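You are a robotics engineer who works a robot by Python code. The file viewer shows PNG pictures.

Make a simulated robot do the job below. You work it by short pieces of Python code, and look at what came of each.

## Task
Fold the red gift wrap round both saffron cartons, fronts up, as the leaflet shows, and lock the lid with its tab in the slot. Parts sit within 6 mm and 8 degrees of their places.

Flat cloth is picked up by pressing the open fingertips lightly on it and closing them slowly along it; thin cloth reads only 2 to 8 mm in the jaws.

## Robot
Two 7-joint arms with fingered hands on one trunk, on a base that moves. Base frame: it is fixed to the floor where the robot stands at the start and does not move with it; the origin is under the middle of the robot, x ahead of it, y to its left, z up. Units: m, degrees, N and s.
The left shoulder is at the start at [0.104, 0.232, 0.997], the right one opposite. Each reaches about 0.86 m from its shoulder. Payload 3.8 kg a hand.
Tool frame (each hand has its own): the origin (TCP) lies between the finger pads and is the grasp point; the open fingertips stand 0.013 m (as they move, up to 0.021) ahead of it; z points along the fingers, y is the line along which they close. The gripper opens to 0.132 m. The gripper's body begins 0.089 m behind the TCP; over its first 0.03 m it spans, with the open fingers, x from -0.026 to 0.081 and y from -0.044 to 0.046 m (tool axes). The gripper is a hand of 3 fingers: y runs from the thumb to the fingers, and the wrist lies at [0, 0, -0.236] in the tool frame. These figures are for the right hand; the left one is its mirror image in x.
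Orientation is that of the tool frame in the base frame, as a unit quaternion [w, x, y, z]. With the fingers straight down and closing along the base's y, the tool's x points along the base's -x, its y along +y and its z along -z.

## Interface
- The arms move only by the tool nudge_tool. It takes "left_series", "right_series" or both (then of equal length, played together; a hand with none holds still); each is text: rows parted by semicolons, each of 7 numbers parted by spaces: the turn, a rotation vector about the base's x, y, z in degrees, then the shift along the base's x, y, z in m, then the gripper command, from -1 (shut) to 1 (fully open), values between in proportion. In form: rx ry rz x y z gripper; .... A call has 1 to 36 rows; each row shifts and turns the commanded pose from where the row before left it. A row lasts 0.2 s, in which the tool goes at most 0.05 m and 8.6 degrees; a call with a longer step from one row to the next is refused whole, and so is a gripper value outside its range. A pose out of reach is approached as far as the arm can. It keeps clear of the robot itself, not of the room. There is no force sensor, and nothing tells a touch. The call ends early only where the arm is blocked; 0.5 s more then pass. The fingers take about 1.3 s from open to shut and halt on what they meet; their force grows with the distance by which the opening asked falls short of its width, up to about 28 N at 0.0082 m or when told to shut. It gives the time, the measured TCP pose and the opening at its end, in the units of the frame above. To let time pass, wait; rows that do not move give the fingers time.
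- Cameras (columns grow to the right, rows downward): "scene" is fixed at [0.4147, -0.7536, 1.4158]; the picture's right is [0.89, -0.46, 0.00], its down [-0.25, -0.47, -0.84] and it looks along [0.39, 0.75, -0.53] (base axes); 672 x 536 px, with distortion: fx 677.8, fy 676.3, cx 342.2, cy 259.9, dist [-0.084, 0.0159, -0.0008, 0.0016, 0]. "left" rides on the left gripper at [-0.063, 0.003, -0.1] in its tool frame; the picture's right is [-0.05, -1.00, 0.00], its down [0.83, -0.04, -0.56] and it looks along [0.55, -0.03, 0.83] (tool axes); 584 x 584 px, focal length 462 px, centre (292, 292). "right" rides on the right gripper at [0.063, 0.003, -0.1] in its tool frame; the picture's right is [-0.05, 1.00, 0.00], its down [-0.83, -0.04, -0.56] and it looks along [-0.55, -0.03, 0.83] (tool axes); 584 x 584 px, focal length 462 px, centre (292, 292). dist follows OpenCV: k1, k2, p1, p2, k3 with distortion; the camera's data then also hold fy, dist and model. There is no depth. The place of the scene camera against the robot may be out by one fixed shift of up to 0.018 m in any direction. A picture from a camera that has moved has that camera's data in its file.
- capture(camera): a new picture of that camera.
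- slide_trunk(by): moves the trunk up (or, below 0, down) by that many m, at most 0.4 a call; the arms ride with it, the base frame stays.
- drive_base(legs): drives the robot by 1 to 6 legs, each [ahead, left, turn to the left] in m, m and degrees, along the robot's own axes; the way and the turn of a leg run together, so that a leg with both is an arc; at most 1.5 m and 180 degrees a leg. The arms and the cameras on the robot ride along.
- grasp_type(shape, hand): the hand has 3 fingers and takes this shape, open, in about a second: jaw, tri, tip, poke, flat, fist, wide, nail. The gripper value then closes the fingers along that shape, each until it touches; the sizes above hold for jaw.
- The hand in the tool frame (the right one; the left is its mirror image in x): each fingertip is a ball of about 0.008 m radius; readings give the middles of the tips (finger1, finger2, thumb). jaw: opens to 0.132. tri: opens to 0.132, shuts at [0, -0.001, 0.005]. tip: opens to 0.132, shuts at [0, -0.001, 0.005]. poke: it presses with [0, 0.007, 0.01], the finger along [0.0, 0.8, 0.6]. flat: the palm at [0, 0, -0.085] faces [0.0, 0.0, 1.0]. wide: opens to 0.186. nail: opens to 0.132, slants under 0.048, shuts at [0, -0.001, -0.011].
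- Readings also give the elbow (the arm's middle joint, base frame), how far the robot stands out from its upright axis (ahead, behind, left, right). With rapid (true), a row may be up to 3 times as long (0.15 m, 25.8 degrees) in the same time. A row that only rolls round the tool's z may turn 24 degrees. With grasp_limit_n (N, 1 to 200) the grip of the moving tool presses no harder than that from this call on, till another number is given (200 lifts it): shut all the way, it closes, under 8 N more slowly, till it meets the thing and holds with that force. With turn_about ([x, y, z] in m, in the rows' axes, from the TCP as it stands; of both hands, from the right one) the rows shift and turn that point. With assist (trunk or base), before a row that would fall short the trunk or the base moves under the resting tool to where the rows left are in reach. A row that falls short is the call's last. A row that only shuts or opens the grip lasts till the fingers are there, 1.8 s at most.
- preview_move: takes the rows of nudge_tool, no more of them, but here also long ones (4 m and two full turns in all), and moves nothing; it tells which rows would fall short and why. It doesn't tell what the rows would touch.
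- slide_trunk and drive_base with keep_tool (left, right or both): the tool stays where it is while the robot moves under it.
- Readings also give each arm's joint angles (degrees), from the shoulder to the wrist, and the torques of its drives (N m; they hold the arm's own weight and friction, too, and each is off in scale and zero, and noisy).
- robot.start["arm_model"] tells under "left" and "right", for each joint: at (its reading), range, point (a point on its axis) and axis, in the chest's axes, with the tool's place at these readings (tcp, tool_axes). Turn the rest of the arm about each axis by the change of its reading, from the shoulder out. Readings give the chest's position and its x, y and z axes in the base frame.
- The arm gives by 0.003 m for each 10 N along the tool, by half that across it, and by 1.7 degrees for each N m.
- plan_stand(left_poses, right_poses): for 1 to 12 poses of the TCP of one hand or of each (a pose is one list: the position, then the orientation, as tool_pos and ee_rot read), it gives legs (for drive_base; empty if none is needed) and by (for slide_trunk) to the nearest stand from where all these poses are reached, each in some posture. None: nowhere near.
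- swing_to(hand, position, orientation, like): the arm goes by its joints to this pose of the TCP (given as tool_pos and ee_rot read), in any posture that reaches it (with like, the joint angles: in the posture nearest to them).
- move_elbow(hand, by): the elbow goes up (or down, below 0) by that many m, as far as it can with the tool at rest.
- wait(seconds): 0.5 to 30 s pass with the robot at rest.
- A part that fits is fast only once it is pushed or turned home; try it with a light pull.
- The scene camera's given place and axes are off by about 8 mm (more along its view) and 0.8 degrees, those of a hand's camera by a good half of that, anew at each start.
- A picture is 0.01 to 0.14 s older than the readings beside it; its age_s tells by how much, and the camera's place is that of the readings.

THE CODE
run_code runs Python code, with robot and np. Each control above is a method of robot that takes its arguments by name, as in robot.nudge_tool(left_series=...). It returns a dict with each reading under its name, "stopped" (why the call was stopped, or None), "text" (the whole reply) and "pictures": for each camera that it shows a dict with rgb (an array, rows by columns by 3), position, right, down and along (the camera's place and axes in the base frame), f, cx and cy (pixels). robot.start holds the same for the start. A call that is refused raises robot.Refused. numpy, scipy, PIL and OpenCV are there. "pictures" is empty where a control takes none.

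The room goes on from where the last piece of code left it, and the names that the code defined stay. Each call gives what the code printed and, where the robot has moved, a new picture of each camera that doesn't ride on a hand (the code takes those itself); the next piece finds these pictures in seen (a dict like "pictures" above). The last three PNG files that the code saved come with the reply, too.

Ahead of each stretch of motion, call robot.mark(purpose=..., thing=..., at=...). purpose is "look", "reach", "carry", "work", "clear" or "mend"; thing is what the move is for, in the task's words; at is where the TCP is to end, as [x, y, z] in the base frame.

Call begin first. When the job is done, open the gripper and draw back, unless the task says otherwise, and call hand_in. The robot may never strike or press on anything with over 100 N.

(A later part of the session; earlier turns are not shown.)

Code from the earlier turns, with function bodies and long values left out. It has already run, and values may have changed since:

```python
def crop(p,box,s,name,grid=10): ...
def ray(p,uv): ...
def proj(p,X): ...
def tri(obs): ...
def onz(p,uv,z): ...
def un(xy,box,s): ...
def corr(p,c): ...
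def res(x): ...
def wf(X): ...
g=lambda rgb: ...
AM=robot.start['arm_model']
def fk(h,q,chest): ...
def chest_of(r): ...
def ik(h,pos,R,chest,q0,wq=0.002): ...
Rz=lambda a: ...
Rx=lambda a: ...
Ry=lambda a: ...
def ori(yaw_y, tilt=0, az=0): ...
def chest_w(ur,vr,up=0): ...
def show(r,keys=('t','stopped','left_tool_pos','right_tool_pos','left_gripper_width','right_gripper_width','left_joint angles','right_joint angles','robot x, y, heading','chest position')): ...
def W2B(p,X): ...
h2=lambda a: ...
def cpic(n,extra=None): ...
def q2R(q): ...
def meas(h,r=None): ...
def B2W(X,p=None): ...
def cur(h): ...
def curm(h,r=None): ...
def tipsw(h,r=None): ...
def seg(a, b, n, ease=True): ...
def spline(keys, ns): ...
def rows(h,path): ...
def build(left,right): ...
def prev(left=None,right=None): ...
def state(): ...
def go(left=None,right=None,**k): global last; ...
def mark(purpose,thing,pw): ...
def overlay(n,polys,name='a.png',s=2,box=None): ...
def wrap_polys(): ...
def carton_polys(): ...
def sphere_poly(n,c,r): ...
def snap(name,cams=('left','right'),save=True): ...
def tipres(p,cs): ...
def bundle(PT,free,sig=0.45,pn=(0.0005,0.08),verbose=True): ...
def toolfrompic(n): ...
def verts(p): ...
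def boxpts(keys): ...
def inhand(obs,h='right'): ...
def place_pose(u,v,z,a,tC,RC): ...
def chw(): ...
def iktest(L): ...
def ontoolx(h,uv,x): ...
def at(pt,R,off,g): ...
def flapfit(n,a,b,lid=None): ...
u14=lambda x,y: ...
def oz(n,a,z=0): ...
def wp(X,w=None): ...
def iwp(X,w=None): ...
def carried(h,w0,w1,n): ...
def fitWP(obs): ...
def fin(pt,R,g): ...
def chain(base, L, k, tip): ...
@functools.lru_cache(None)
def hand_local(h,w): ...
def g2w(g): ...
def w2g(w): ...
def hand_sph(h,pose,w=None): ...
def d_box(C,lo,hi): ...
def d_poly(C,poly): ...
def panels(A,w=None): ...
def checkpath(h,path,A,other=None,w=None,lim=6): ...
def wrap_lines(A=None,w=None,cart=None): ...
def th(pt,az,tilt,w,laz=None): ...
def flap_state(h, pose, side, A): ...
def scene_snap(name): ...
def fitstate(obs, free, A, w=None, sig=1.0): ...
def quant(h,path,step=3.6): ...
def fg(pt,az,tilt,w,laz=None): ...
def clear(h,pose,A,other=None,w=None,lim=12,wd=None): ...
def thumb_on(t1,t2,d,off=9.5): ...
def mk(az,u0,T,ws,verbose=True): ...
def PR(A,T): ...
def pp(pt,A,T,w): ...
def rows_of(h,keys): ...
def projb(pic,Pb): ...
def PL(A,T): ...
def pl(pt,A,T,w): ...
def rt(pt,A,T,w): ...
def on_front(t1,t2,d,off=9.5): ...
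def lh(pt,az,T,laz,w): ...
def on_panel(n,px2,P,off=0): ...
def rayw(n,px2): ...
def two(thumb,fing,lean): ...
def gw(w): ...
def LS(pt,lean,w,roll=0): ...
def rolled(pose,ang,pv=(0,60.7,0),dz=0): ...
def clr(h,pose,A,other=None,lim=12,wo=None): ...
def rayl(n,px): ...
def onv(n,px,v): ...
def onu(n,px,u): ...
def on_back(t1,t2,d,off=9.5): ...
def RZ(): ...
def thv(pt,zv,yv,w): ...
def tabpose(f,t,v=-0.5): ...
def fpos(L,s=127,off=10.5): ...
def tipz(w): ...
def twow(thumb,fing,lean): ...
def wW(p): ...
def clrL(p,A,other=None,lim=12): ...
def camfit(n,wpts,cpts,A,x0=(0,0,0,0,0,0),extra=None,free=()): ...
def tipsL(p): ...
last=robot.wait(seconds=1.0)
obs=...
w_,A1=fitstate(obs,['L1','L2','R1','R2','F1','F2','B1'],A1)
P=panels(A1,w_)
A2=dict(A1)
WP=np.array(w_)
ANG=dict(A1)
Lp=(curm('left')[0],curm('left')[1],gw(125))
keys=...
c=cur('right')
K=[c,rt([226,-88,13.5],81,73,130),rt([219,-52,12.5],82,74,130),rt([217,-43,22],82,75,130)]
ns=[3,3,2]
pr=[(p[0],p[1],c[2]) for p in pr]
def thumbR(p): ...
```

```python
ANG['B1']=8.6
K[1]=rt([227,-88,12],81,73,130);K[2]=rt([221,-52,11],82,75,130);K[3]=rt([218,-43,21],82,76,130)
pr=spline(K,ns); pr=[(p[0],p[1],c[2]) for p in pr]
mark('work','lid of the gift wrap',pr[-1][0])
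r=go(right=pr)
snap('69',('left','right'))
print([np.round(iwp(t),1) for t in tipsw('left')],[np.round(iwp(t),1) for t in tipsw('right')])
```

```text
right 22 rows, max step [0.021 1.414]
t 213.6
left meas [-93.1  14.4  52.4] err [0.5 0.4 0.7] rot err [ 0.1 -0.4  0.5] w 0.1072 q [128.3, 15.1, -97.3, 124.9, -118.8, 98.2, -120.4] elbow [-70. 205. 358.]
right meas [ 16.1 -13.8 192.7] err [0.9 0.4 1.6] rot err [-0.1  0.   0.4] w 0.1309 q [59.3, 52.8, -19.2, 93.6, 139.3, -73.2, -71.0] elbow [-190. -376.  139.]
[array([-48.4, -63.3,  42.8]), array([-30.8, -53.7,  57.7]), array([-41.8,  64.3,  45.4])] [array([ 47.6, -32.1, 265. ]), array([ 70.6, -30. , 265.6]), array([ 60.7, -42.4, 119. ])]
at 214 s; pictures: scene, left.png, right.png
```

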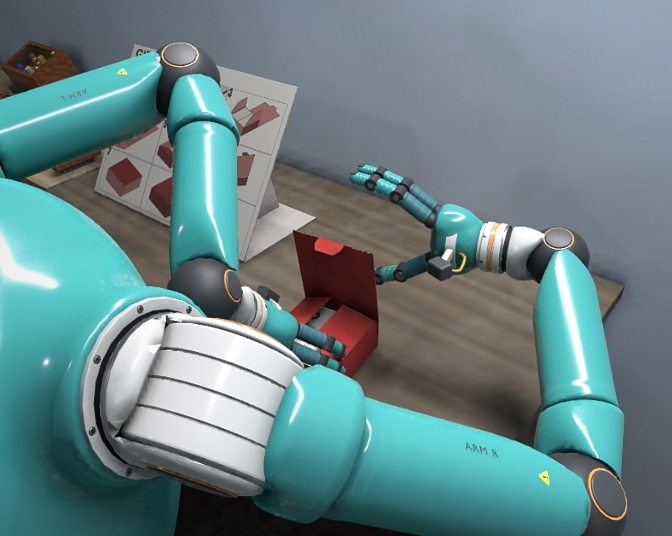

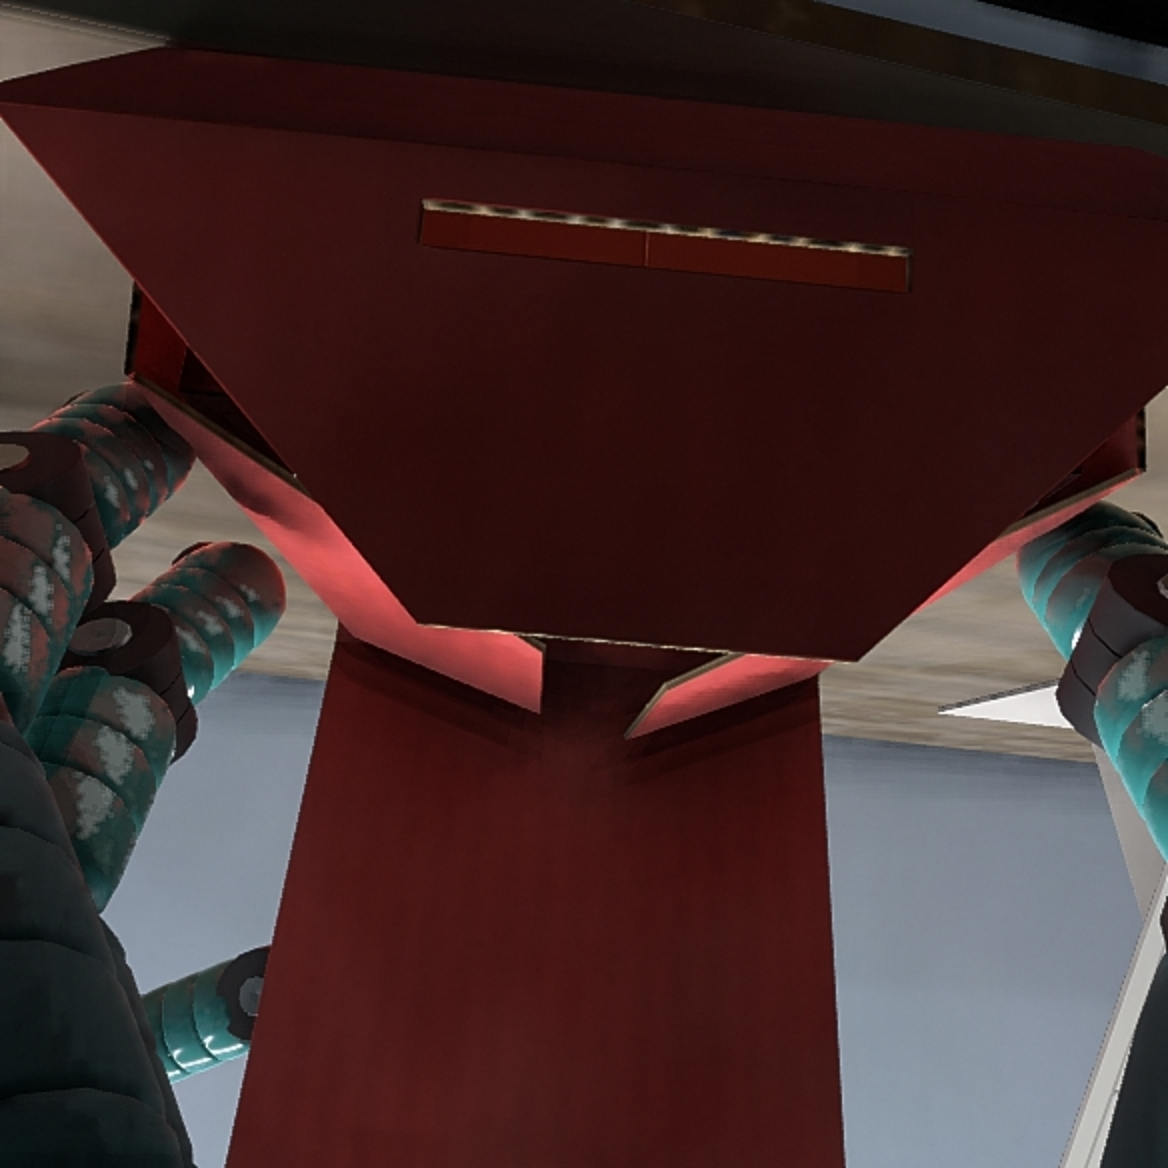

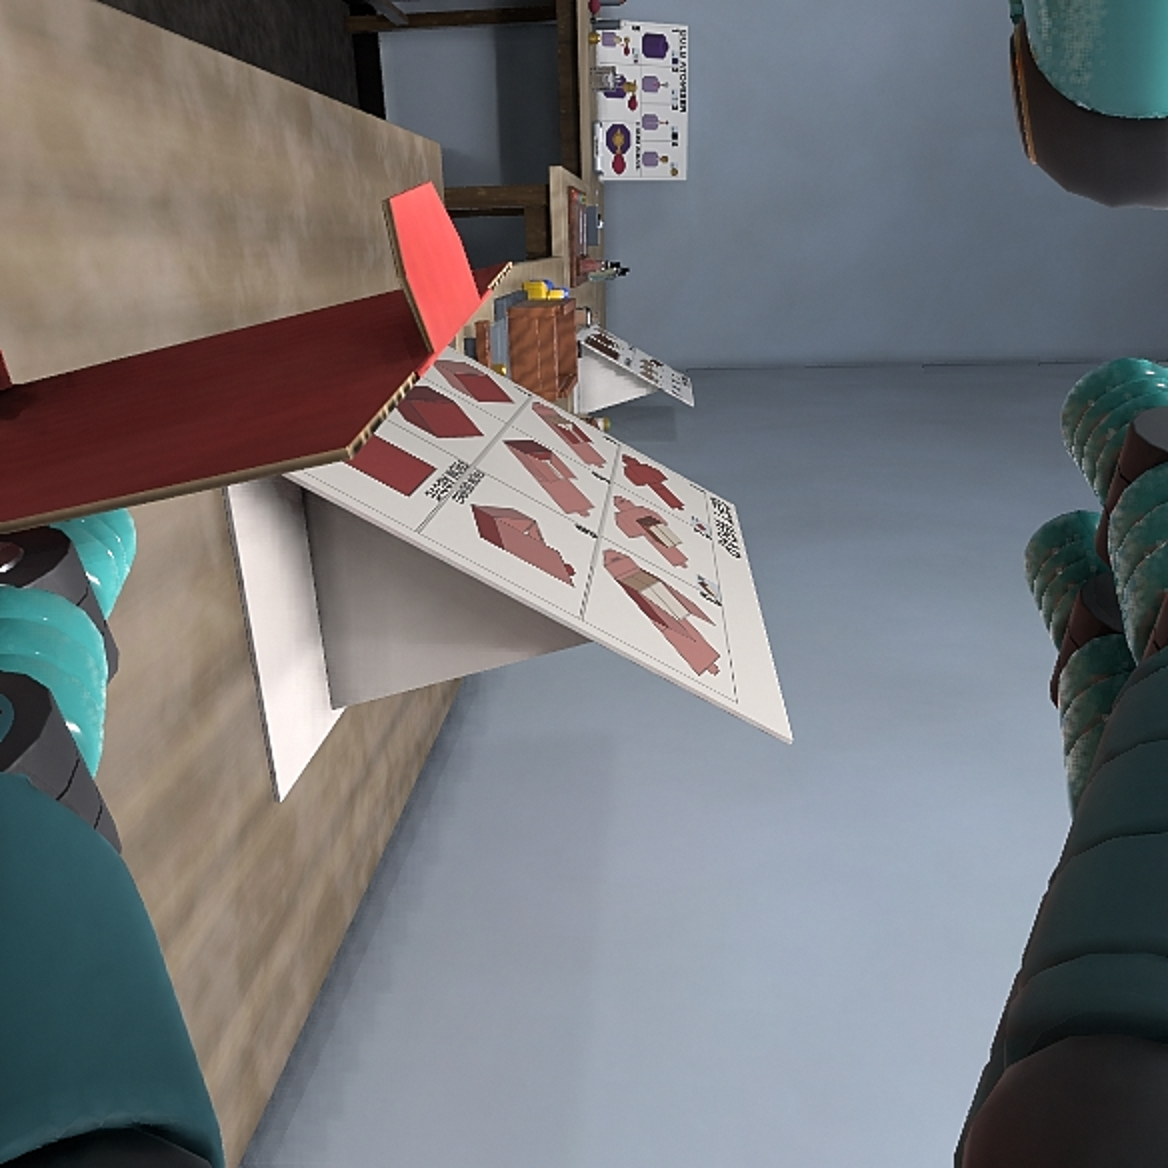

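```python
obs=[('left69','R2',2,(541,712)),('left69','R2',3,(543,648)),('left69','R2',0,(129,376)),('left69','L2',2,(627,738)),('left69','L2',3,(667,686)),('left69','L2',0,(1143,471)),('left69','F2',2,(856,660)),('left69','F2',3,(417,625)),('left69','F1',0,(170,46)),
('right69','B2',3,(350,457)),('right69','B2',2,(510,262)),('right69','B3',3,(386,198)),('right69','B3',2,(432,183))]
A1=dict(ANG);A1.update(L1=90,R1=90,L2=65,R2=65,B1=75,B2=40)
w_,A1=fitstate(obs,['L1','L2','R1','R2','F1','F2','B1','B2','B3'],A1,sig=2)
P=panels(A1,w_)
for k in ('L2','R2','B2','B3'): print(k,np.round(iwp(P[k],w_),1))
overlay('left69',wrap_lines(A1,w_),'a.png',s=2)
overlay('right69',wrap_lines(A1,w_),'b.png',s=2)
```

```text
WP [-49.6  19.8   7.4] {'L1': 94.9, 'L2': 61.4, 'R1': 96.2, 'R2': 65.2, 'F1': 47.6, 'F2': 54.9, 'B1': 84.1, 'B2': 19.6, 'B3': 90.1} res [ 0.6 -0.1  0.5  0.5 -0.6 -1.2 -0.3 -0.2 -0.3  0.3  0.4 -0.4  0.2  0.6  0.6 -0.5 -1.6  2.3 -0.2 -1.   0.1  0.6  0.8  0.7 -0.6  0.1]
L2 [[-65.7  56.6  42.1]
 [ 65.7  56.6  42.1]
 [ 57.7  11.1  62.1]
 [-13.8  11.1  62.1]]
R2 [[-65.7 -55.6  42. ]
 [ 65.7 -55.6  42. ]
 [ 57.7  -8.5  57.9]
 [-13.8  -8.5  57.9]]
B2 [[ 70.5 -60.2  46.3]
 [ 70.5  60.2  46.3]
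 [ 40.7  60.2 168.5]
 [ 40.7 -60.2 168.5]]
B3 [[ 40.7 -19.4 168.5]
 [ 40.7  19.4 168.5]
 [ 19.6  13.  163.3]
 [ 19.6 -13.  163.3]]
at 214 s; pictures: a.png, b.png
```

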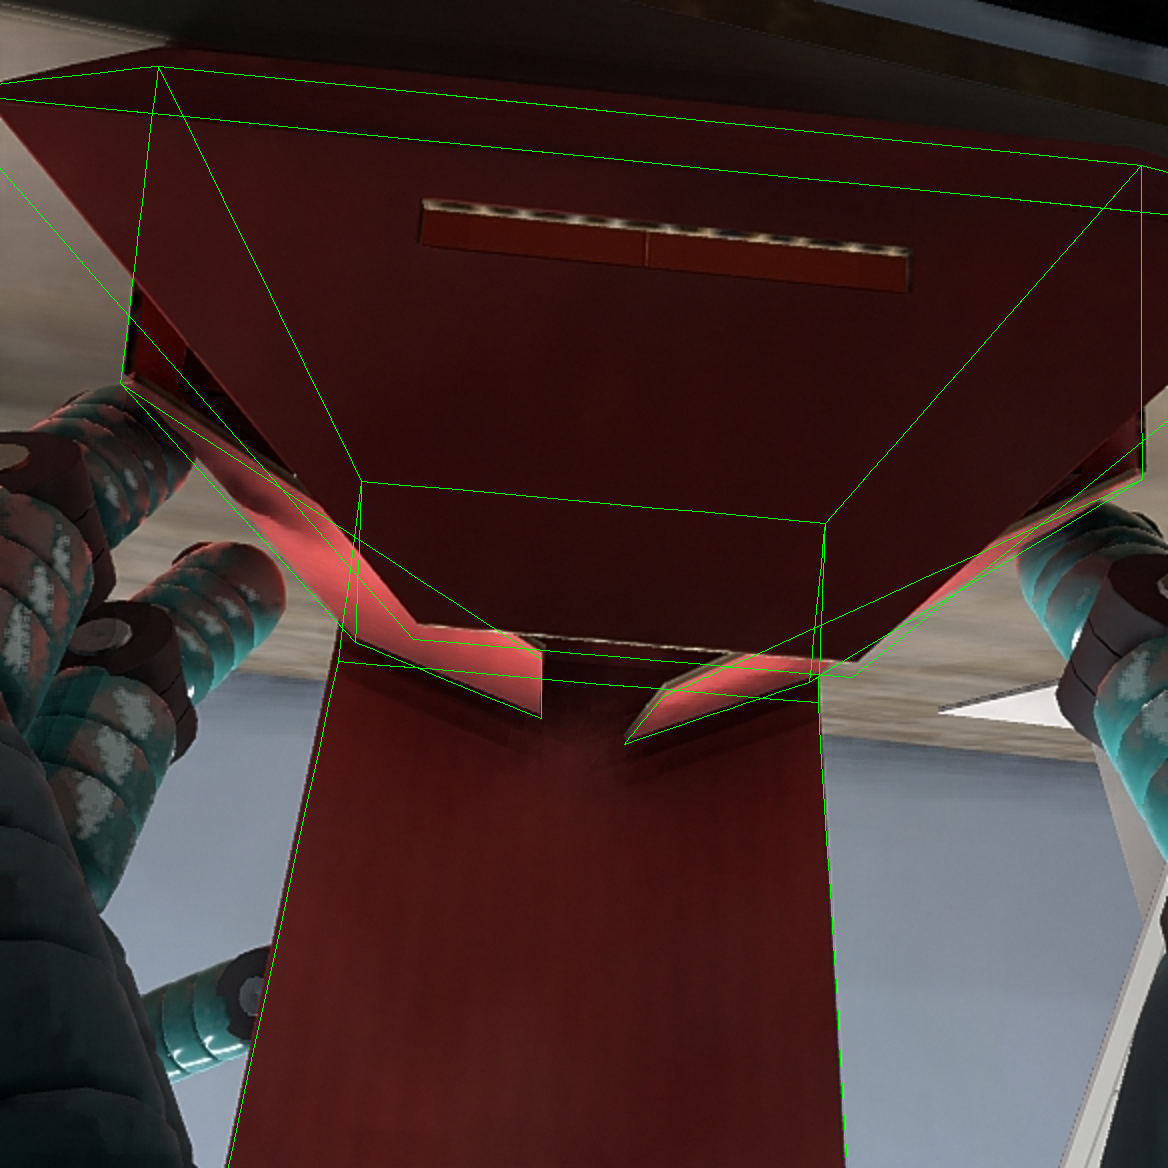

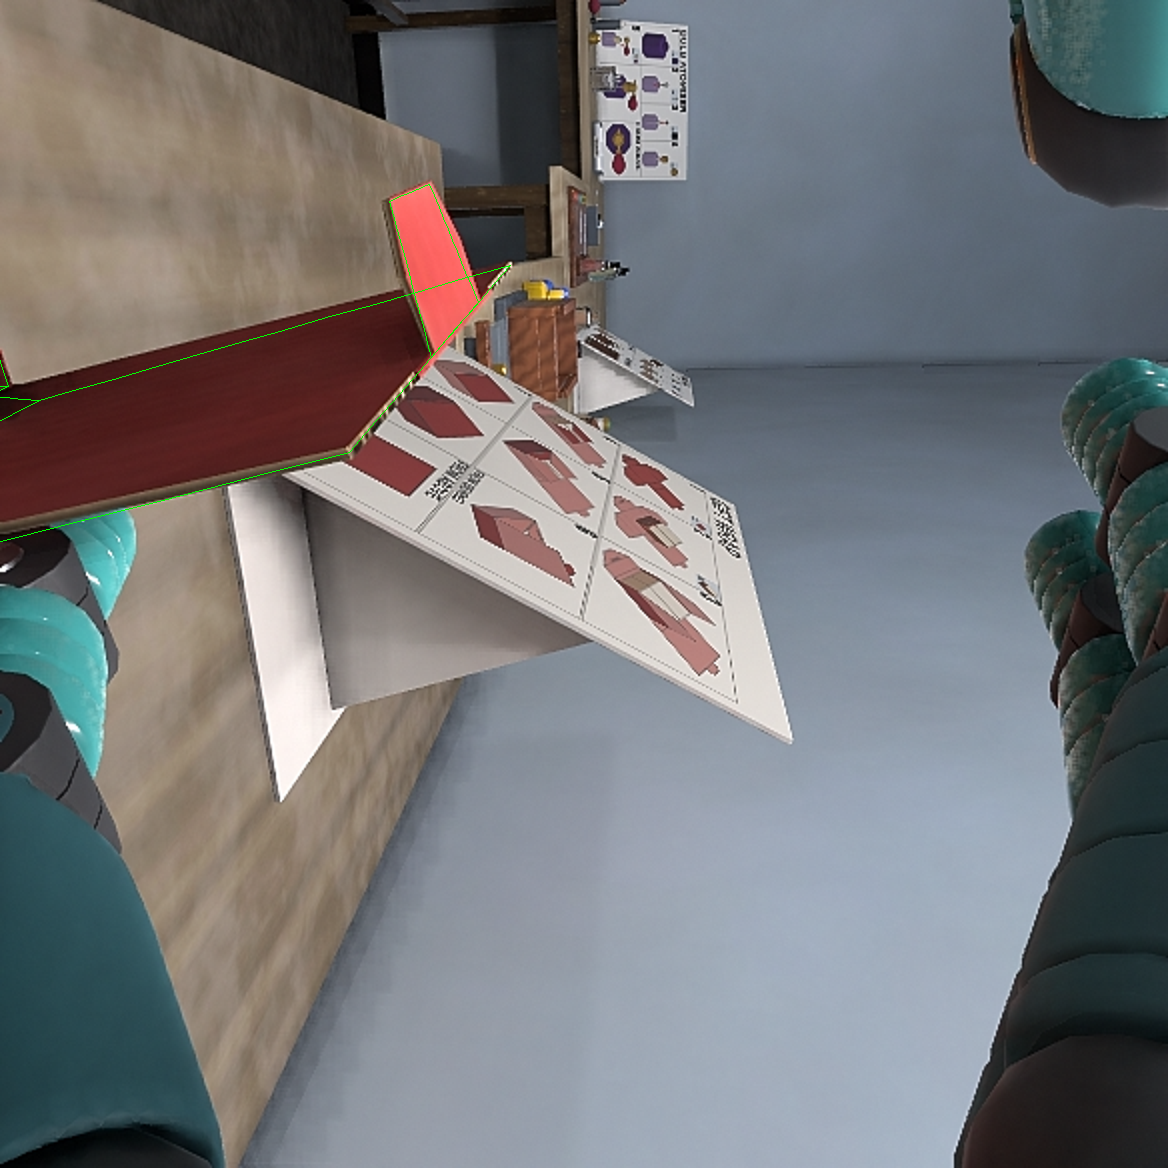

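```python
WP=np.array(w_); y=WP[2]; ANG=dict(A1)
c=cur('right');K=[c]
for (t1,t2,d,A,T) in [(87,30,74,95,85),(87,46,76,95,83),(87,63,80,95,80)]:
    u,z=on_back(t1,t2,d); K.append(rt([u-0.7,-43,z-1.5],A,T,130))
pr=spline(K,[3,3,4]); pr=[(p[0],p[1],c[2]) for p in pr]
mark('work','lid of the gift wrap',pr[-1][0])
r=go(right=pr)
snap('70',('left','right'))
print([np.round(iwp(t),1) for t in tipsw('left')],[np.round(iwp(t),1) for t in tipsw('right')])
```

```text
right 10 rows, max step [0.008 0.75 ]
t 215.9
left meas [-93.6  14.4  52.4] err [0.1 0.4 0.7] rot err [ 0.1 -0.4  0.4] w 0.1043 q [128.3, 15.2, -97.3, 125.0, -118.9, 98.1, -120.4] elbow [-70. 207. 361.]
right meas [-40.2 -12.8 168.4] err [2.9 0.9 1.4] rot err [ 0.3 -0.1  0.2] w 0.1309 q [51.1, 58.7, -18.4, 108.0, 136.1, -66.9, -68.4] elbow [-230. -408.  144.]
[array([-49.8, -63.1,  43.7]), array([-31.8, -54.4,  59.3]), array([-42.2,  64.2,  46. ])] [array([ -8.6, -17. , 239.3]), array([ 14.4, -15. , 240. ]), array([  6.1, -41.5,  95.1])]
at 216 s; pictures: scene, left.png, right.png
```

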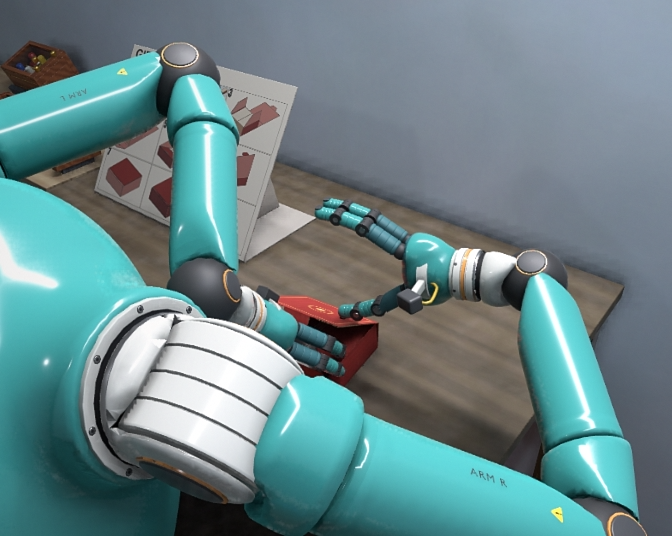

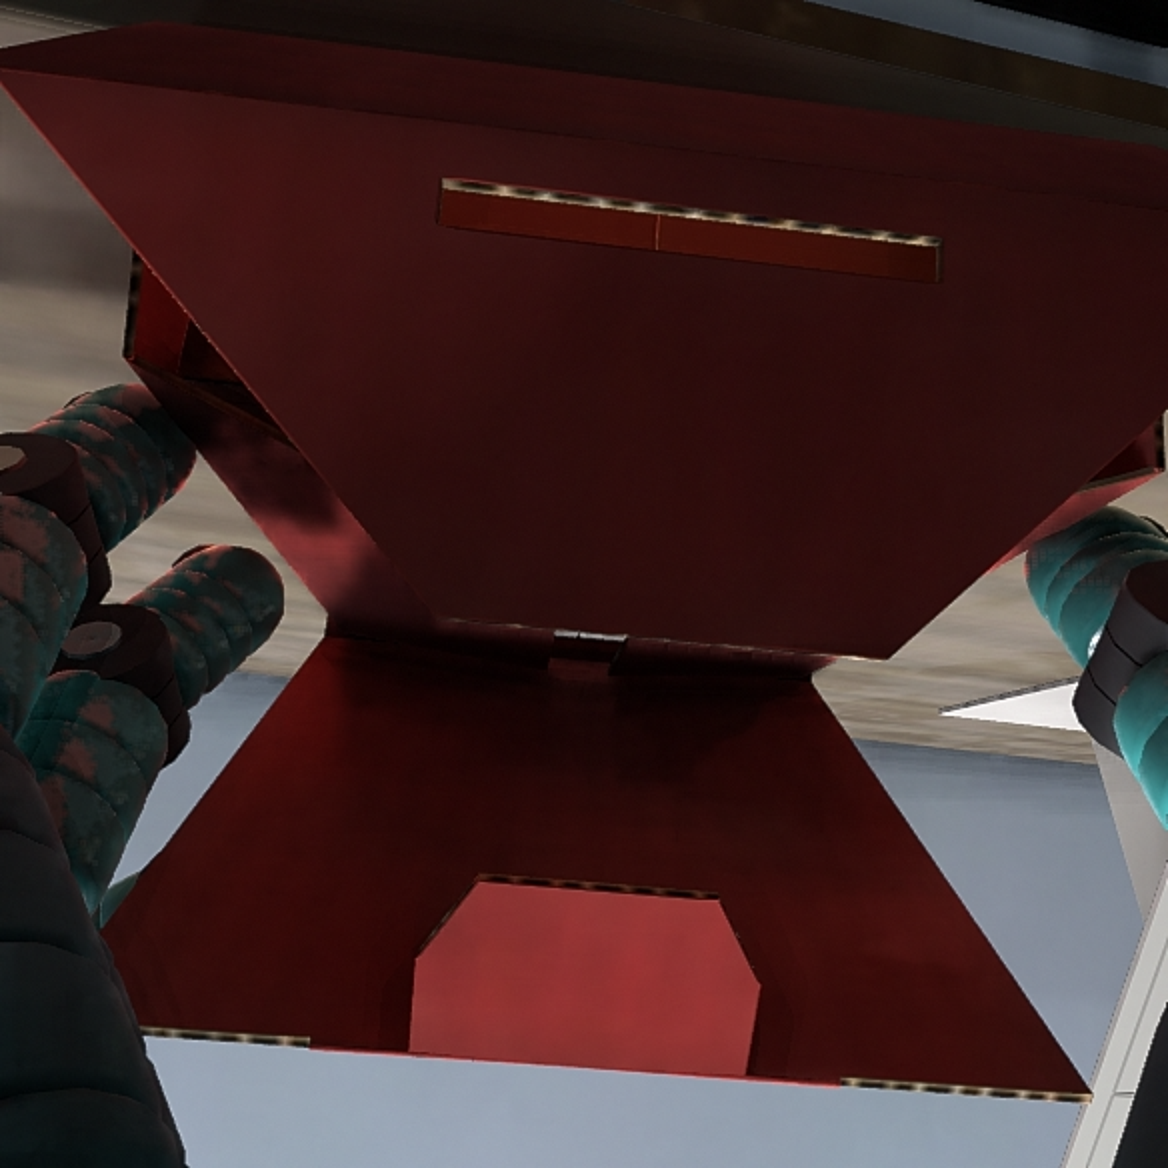

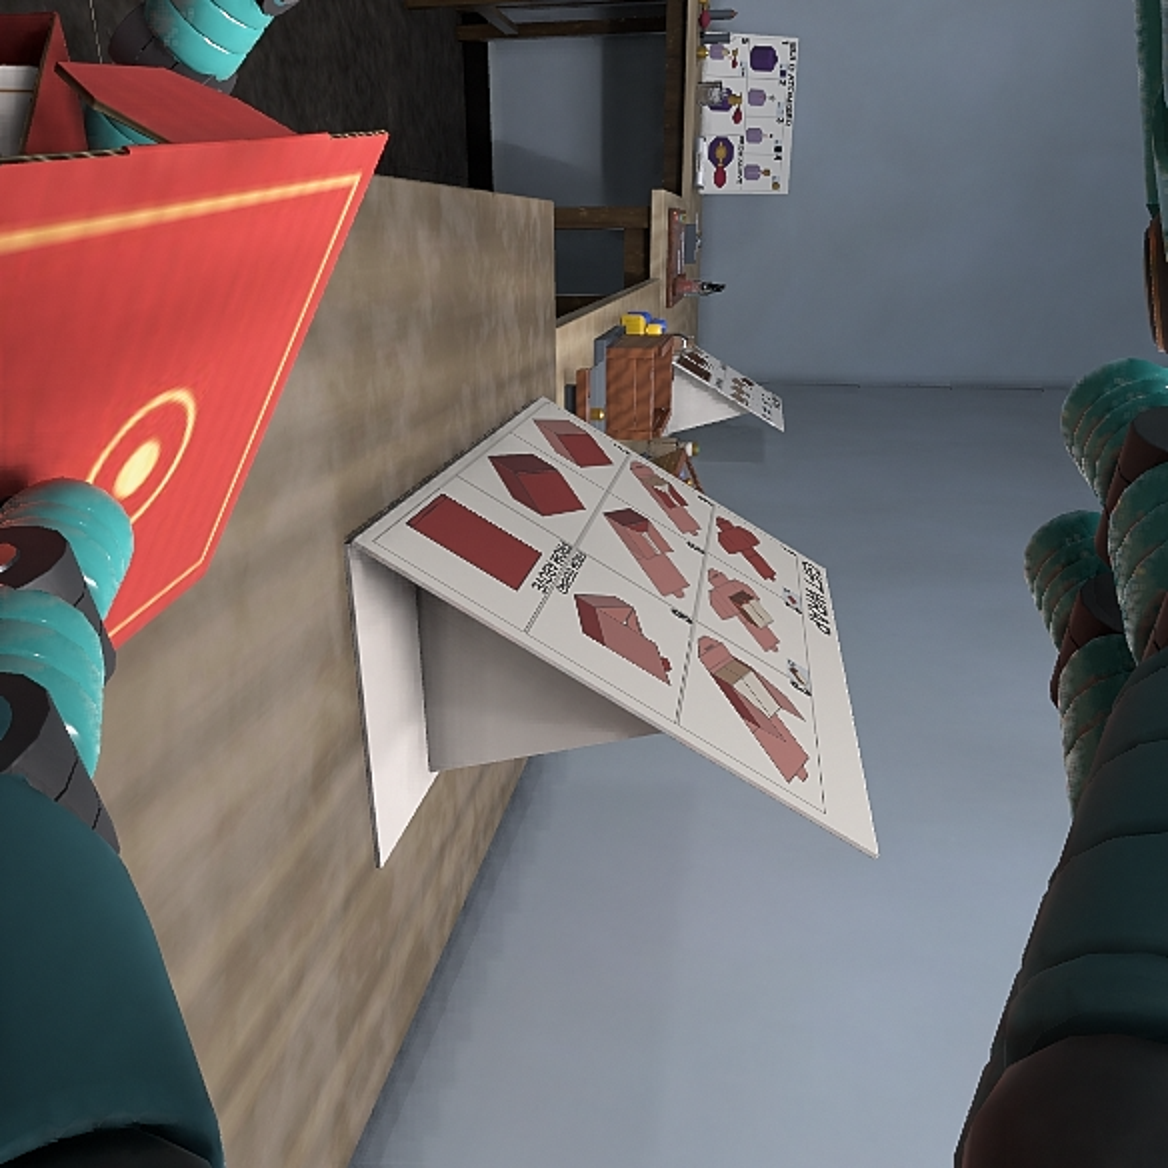

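```python
obs=[('left70','R2',2,(549,672)),('left70','R2',0,(127,357)),('left70','L2',2,(610,675)),('left70','L2',0,(1161,470)),('left70','F2',2,(888,657)),('left70','F2',3,(440,617)),('left70','F1',0,(150,22)),
('left70','B2',2,(1091,1099)),('left70','B3',3,(480,878)),('left70','B3',2,(719,896)),('left70','B2',1,(812,680)),('left70','B2',0,(327,634)),('right70','B2',2,(386,133))]
A1=dict(ANG);A1.update(L2=75,R2=75,B1=88,B2=62)
w_,A1=fitstate(obs,['L1','L2','R1','R2','F1','F2','B1','B2','B3'],A1,sig=2)
P=panels(A1,w_)
for k in ('L2','R2','F2','B2','B3'): print(k,np.round(iwp(P[k],w_),1))
overlay('left70',wrap_lines(A1,w_),'a.png',s=2)
print(AM['left']['range'])
```

```text
WP [-52.3  18.7   5.5] {'L1': 93.6, 'L2': 78.3, 'R1': 97.4, 'R2': 73.8, 'F1': 47.6, 'F2': 54.0, 'B1': 88.8, 'B2': 60.3, 'B3': 94.3} res [-0.5 -0.1  0.2 -1.1 -0.9  0.1  0.6 -0.9 -0.4  0.3 -1.1 -0.4  1.7  0.7  0.9  0.1  0.2 -0.1  0.1  0.1 -0.1  2.5 -1.5  2.6  0.1  0.5]
L2 [[-65.7  57.5  42.2]
 [ 65.7  57.5  42.2]
 [ 57.7   8.3  49.2]
 [-13.8   8.3  49.2]]
R2 [[-65.7 -54.7  41.9]
 [ 65.7 -54.7  41.9]
 [ 57.7  -5.6  49.5]
 [-13.8  -5.6  49.5]]
F2 [[-94.9 -60.2  31.9]
 [-94.9  60.2  31.9]
 [-86.8  17.5  71.5]
 [-86.8 -17.5  71.5]]
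B2 [[ 66.7 -60.2  46.5]
 [ 66.7  60.2  46.5]
 [-41.2  60.2 111.1]
 [-41.2 -60.2 111.1]]
B3 [[-41.2 -19.4 111.1]
 [-41.2  19.4 111.1]
 [-51.   13.   91.6]
 [-51.  -13.   91.6]]
@functools.lru_cache(None)
[[-66.0, 170.0], [-23.0, 147.0], [-147.0, 147.0], [2.0, 144.0], [-164.0, 164.0], [-115.0, 115.0], [-172.0, 172.0]]
at 216 s; pictures: a.png
```

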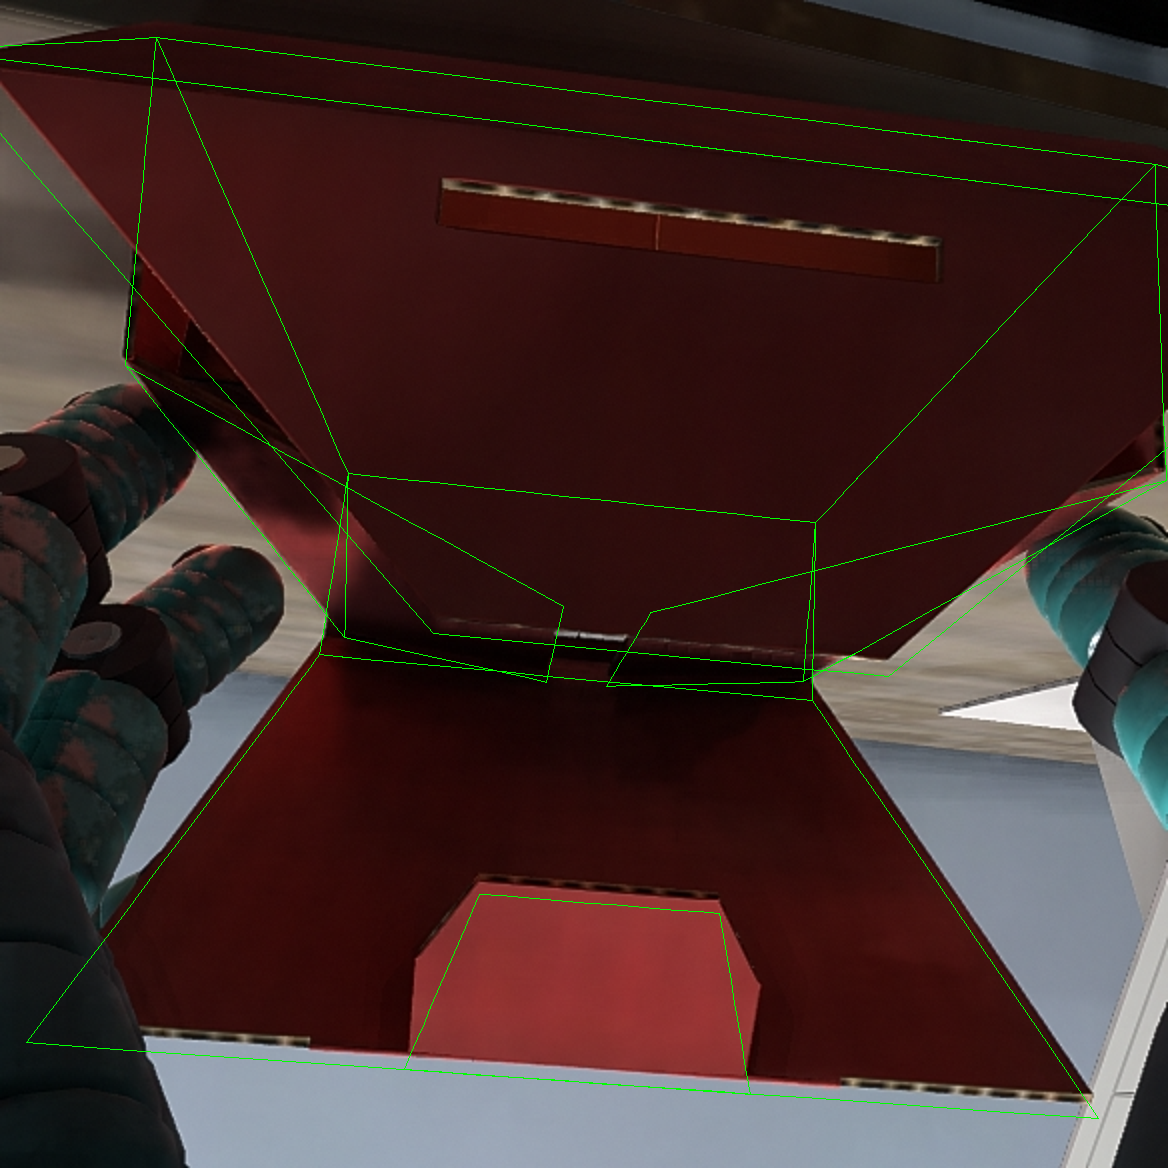

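```python
WP=np.array(w_); y=WP[2]; ANG=dict(A1)
for w in (184,165,150,133):
    zt=5 if w<=135 else 5-18*((w-132)/54)
    print(w,np.round(chain((30,-90),np.array([53,34,21.]),0.75,(w/2+8.3,zt))).tolist(),np.round(chain((25,-93),np.array([58,34,21.]),0.1,(w/2+9.3,zt-1))).tolist())
sh=np.array([36,-10,0.])
cl,cr=cur('left'),cur('right')
sl=seg(cl,(cl[0]+sh,cl[1],cl[2]),7); sr=seg(cr,(cr[0]+sh,cr[1],cr[2]),7)
out=prev(left=sl,right=sr)
WP0=WP.copy(); WP=WP0+[36,-10,0]
def poseL(c,az,lean,w,roll=0):
    a=np.radians(az); Y=np.array([np.cos(a),np.sin(a),0]); N=np.array([-np.sin(a),np.cos(a),0])
    Y=Y*np.cos(np.radians(roll))+np.array([0,0,1.])*np.sin(np.radians(roll)); D=np.cross(N,Y); D=D if D[2]<0 else -D
    Z=D*np.cos(np.radians(lean))+N*np.sin(np.radians(lean)); X=np.cross(Y,Z)
    return (wp(np.array(c,float)-tipz(w)*Z),RZ()@np.c_[X,Y,Z],gw(w))
Rp=sr[-1]
AA=dict(ANG);AA.update(L1=78,R1=78,L2=92,R2=92)
print(tipsL(sl[-1]))
KL=[sl[-1],poseL((-50,1,58),-90,40,150,2),poseL((-95,6,112),-88,36,156,2),poseL((-118,62,140),-68,14,160,2),poseL((-85,128,122),-38,-22,164,2),poseL((-32,138,66),-10,-54,166,3),poseL((-9,92,27),0,-70,166,3),poseL((-9,52,24.5),0,-72,166,3)]
nsL=[2,3,5,6,6,4,3]
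pl=spline(KL,nsL)
for p in pl: print(tipsL(p),clear('left',p,AA,other=Rp,lim=15,wd=int(round(wW(p)))))
iktest([('left','',p[0],p[1]) for p in KL[2:]])
WP=WP0.copy()
out=prev(left=sl+pl)
```

```text
184 [[30.0, -90.0], [74.0, -60.0], [93.0, -32.0], [100.0, -12.0]] [[25.0, -93.0], [73.0, -61.0], [91.0, -32.0], [101.0, -13.0]]
165 [[30.0, -90.0], [71.0, -57.0], [87.0, -27.0], [91.0, -6.0]] [[25.0, -93.0], [71.0, -58.0], [85.0, -27.0], [92.0, -7.0]]
150 [[30.0, -90.0], [68.0, -53.0], [81.0, -22.0], [83.0, -1.0]] [[25.0, -93.0], [69.0, -55.0], [79.0, -22.0], [84.0, -2.0]]
133 [[30.0, -90.0], [63.0, -48.0], [73.0, -16.0], [75.0, 5.0]] [[25.0, -93.0], [63.0, -50.0], [72.0, -17.0], [76.0, 4.0]]
left 7 rows, max step [0.007 0.   ]
right 7 rows, max step [0.007 0.   ]
every row is in reach
left fingertips at the last pose, as now bent (base frame): [[0.758, -0.173, 0.825], [0.768, -0.155, 0.84], [0.696, -0.061, 0.827]]
right fingertips at the last pose, as now bent (base frame): [[0.767, -0.112, 1.019], [0.786, -0.097, 1.019], [0.792, -0.126, 0.874]]
(array([-41. ,  68.2,  44.9]), array([-36.4, -68.6,  51.5]), 120.0)
(array([-43.6,  78.5,  47.7]), array([-40.9, -77.5,  54.2]), 139.1) {'cartons': (14.8, 'thumb'), 'L1': (3.8, 'thumb'), 'L2': (3.8, 'thumb'), 'R1': (2.2, 'finger'), 'R2': (2.2, 'finger')}
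(array([-50. ,  84.9,  55.1]), array([-50. , -81.9,  60.9]), 150.0) {'L1': (14.2, 'thumb'), 'L2': (14.2, 'thumb'), 'R1': (10.3, 'finger'), 'R2': (10.3, 'finger')}
(array([-64.1,  87.9,  70. ]), array([-62.1, -82. ,  75.9]), 152.9) {}
(array([-83.2,  90.7,  92.5]), array([-79.2, -80.9,  98.5]), 154.7) {}
(array([-98. ,  92.9, 109. ]), array([-92. , -79.9, 115. ]), 156.0) {}
(array([-112.2,   97.8,  116.6]), array([-94.1, -75.1, 124.5]), 157.1) {}
(array([-125.1,  107.9,  123.6]), array([-94.8, -64.2, 132.5]), 157.9) {}
(array([-136.2,  120.6,  129.7]), array([-93.7, -49.6, 138.6]), 158.6) {}
(array([-145.1,  133.6,  134.3]), array([-90.6, -33.9, 142.3]), 159.3) {}
(array([-151.3,  144.5,  136.9]), array([-85.1, -19.5, 143.1]), 160.0) {}
(array([-156. ,  153.6,  134.4]), array([-75.7,  -4.6, 144.7]), 160.7) {}
(array([-158.5,  163.4,  131.3]), array([-64.4,  12.3, 144.1]), 161.5) {}
(array([-159.4,  172.5,  127.9]), array([-51.8,  29.8, 141.6]), 162.2) {}
(array([-159. ,  179.8,  124.5]), array([-38.8,  46.6, 137.5]), 162.9) {}
(array([-158. ,  184. ,  121.4]), array([-26. ,  61.3, 131.9]), 163.5) {}
(array([-156.7,  184. ,  118.8]), array([-14.1,  72.6, 125.1]), 164.0) {}
(array([-153.9,  181.4,  110.7]), array([ -2.7,  81.5, 121. ]), 164.5) {}
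(array([-149.1,  177.7,  101.1]), array([  9.9,  90.4, 114. ]), 164.9) {}
(array([-143. ,  173.2,   90.6]), array([ 23. ,  99. , 104.8]), 165.3) {}
(array([-136.1,  167.7,   79.9]), array([ 35.8, 107.3,  94. ]), 165.7) {}
(array([-129. ,  161.2,   69.9]), array([ 47.5, 115.1,  82.4]), 165.9) {}
(array([-122.5,  154. ,   61.2]), array([ 57.5, 122.2,  70.8]), 166.0) {}
(array([-115.4,  144.8,   49.6]), array([ 65.8, 120.9,  60. ]), 166.0) {}
(array([-108.6,  128.8,   37.2]), array([ 73.4, 112.9,  47.9]), 166.0) {}
(array([-103.4,  109.9,   27. ]), array([ 79.2, 102. ,  37.4]), 166.0) {}
(array([-100.9,   92. ,   22.2]), array([81.9, 92. , 31.8]), 166.0) {'table': (13.3, 'finger')}
(array([-100.2,   79.3,   20.9]), array([82.6, 79.3, 30.5]), 166.0) {'table': (12.0, 'finger'), 'L1': (9.7, 'finger'), 'L2': (9.7, 'finger'), 'B1': (14.2, 'finger'), 'B2': (14.5, 'finger')}
(array([-100.1,   66. ,   20. ]), array([82.7, 66. , 29.6]), 166.0) {'table': (11.1, 'finger'), 'cartons': (11.1, 'finger'), 'L1': (6.5, 'finger'), 'L2': (6.5, 'finger'), 'F1': (5.5, 'thumb'), 'F2': (6.1, 'thumb'), 'B1': (7.4, 'finger'), 'B2': (8.0, 'finger')}
(array([-100.9,   52. ,   19.7]), array([81.9, 52. , 29.3]), 166.0) {'table': (10.6, 'finger'), 'cartons': (8.0, 'finger'), 'L1': (3.1, 'finger'), 'L2': (3.1, 'finger'), 'F1': (-0.6, 'thumb'), 'F2': (0.3, 'thumb'), 'B1': (3.3, 'finger'), 'B2': (3.3, 'finger')}
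left  [ 135.   19.  -88.  126. -106.   96. -125.] 0.0 0.0 [-79. 215. 409.]
left  [ 129.   34.  -77.  128.  -85.   93. -120.] 0.0 0.0 [-64. 307. 403.]
left  [ 108.   67.  -70.  129.  -72.   69. -128.] 0.0 0.0 [-117.  501.  343.]
left  [  72.   79.  -58.  125.  -64.   37. -144.] 0.0 0.0 [-206.  582.  258.]
left  [ 103.   70. -114.  117. -125.  -21.  -81.] 0.0 0.0 [-134.  524.  307.]
left  [  98.   64. -106.  115. -121.  -17.  -85.] 0.0 0.0 [-121.  508.  277.]
left 36 rows, max step [0.028 7.621]
every row is in reach
left fingertips at the last pose, as now bent (base frame): [[0.79, -0.034, 0.818], [0.78, -0.031, 0.795], [0.679, -0.093, 0.801]]
at 216 s; pictures: scene
```

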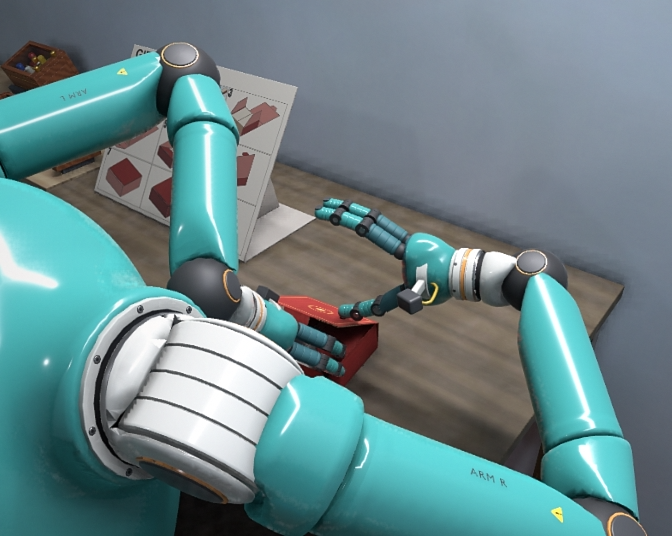

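```python
mark('carry','gift wrap with the cartons',sl[-1][0])
r=go(left=sl,right=sr)
WP=WP0+[36,-10,0]
snap('71',('left',),save=False)
print([np.round(iwp(t),1) for t in tipsw('left')],[np.round(iwp(t),1) for t in tipsw('right')])
overlay('left71',wrap_lines(ANG),'a.png',s=2)
```

```text
left 7 rows, max step [0.007 0.   ]
right 7 rows, max step [0.007 0.   ]
t 217.8
left meas [-57.1   4.1  55. ] err [0.5 0.1 3.3] rot err [ 0.5 -0.3  0.7] w 0.1043 q [128.6, 17.3, -97.9, 119.3, -119.7, 94.0, -127.0] elbow [-67. 218. 366.]
right meas [ -5.4 -20.6 168.2] err [1.6 3.1 1.2] rot err [ 0.3 -0.1  0.2] w 0.1312 q [55.6, 56.5, -19.1, 99.1, 136.3, -72.1, -70.2] elbow [-210. -395.  144.]
[array([-44. , -64.1,  45.9]), array([-26.3, -54.8,  61.5]), array([-41.7,  66. ,  50.3])] [array([ -6.2, -14.2, 239.1]), array([ 16.7, -11.4, 239.8]), array([  9.3, -38.2,  94.9])]
at 218 s; pictures: scene, a.png
```

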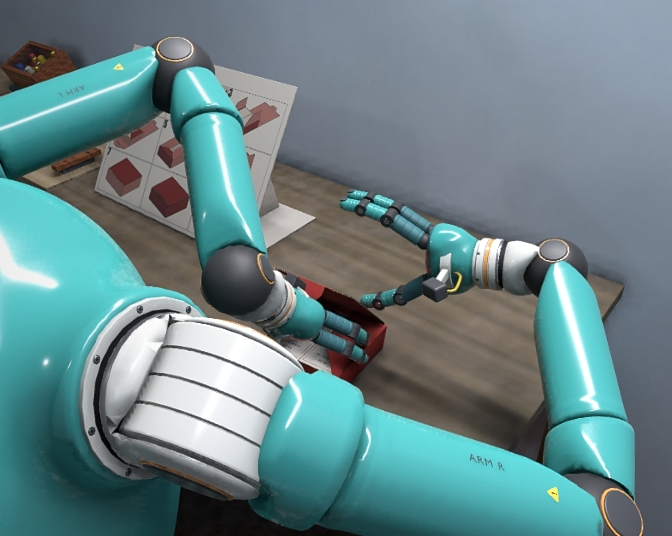

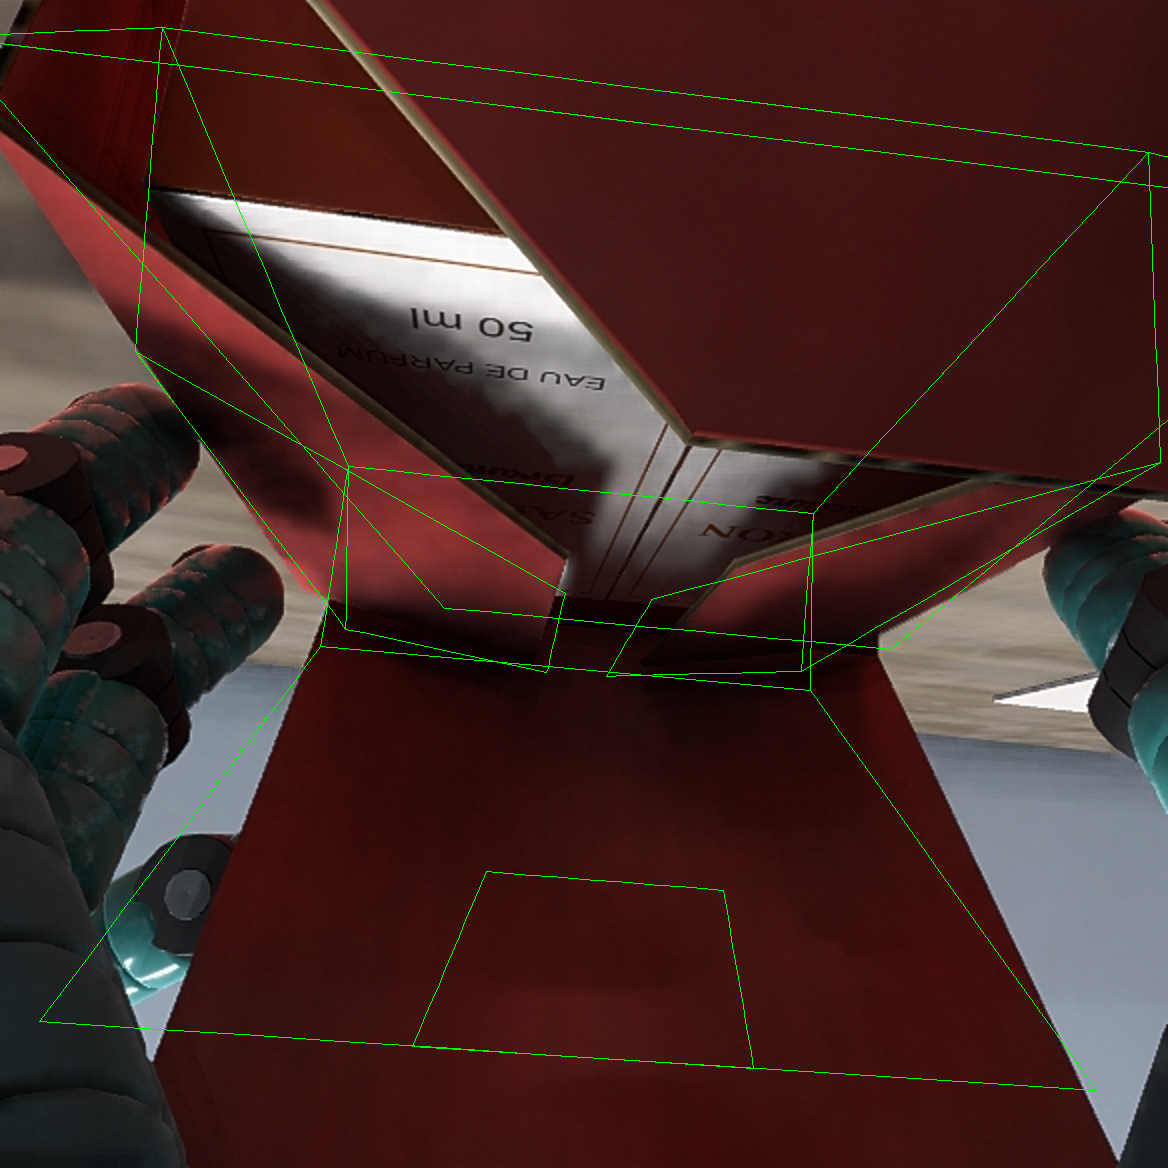

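```python
snap('71',('right','scene'))
obs=[('left71','R2',3,(566,556)),('left71','L2',3,(730,567)),('left71','L2',2,(642,662)),('left71','F2',3,(692,441)),('left71','B2',1,(880,640)),('left71','R2',0,(-8,124))]
A1=dict(ANG);A1.update(B2=45)
w_,A1=fitstate(obs,['L1','L2','R1','R2','F2'],A1,w=WP0+[0,-5,0],sig=2)
overlay('left71',wrap_lines(A1,w_),'a.png',s=2)
print([np.round(iwp(t,w_),1) for t in tipsw('left')],[np.round(iwp(t,w_),1) for t in tipsw('right')])
print(last['left_joint torques'],last['right_joint torques'])
```

```text
WP [-45.3  16.1   3.7] {'L1': 100.5, 'L2': 65.3, 'R1': 82.3, 'R2': 82.9, 'F2': 50.3} res [-0.5 -0.2  0.4 -0.2 -0.6  0.2 -0.3 -0.2  0.6  5.2  0.4 -0.5]
[array([-13.4, -74.7,  45.9]), array([  4. , -64.9,  61.5]), array([-15.4,  55.4,  50.3])] [array([ 22.7, -23.6, 239.1]), array([ 45.6, -20.1, 239.8]), array([ 39. , -47.1,  94.9])]
[17.4, 4.53, 3.82, -0.9, -0.72, -0.05, 0.06] [8.05, 12.28, 4.27, 1.63, 0.78, 0.13, -0.02]
at 218 s; pictures: right.png, scene.png, a.png
```

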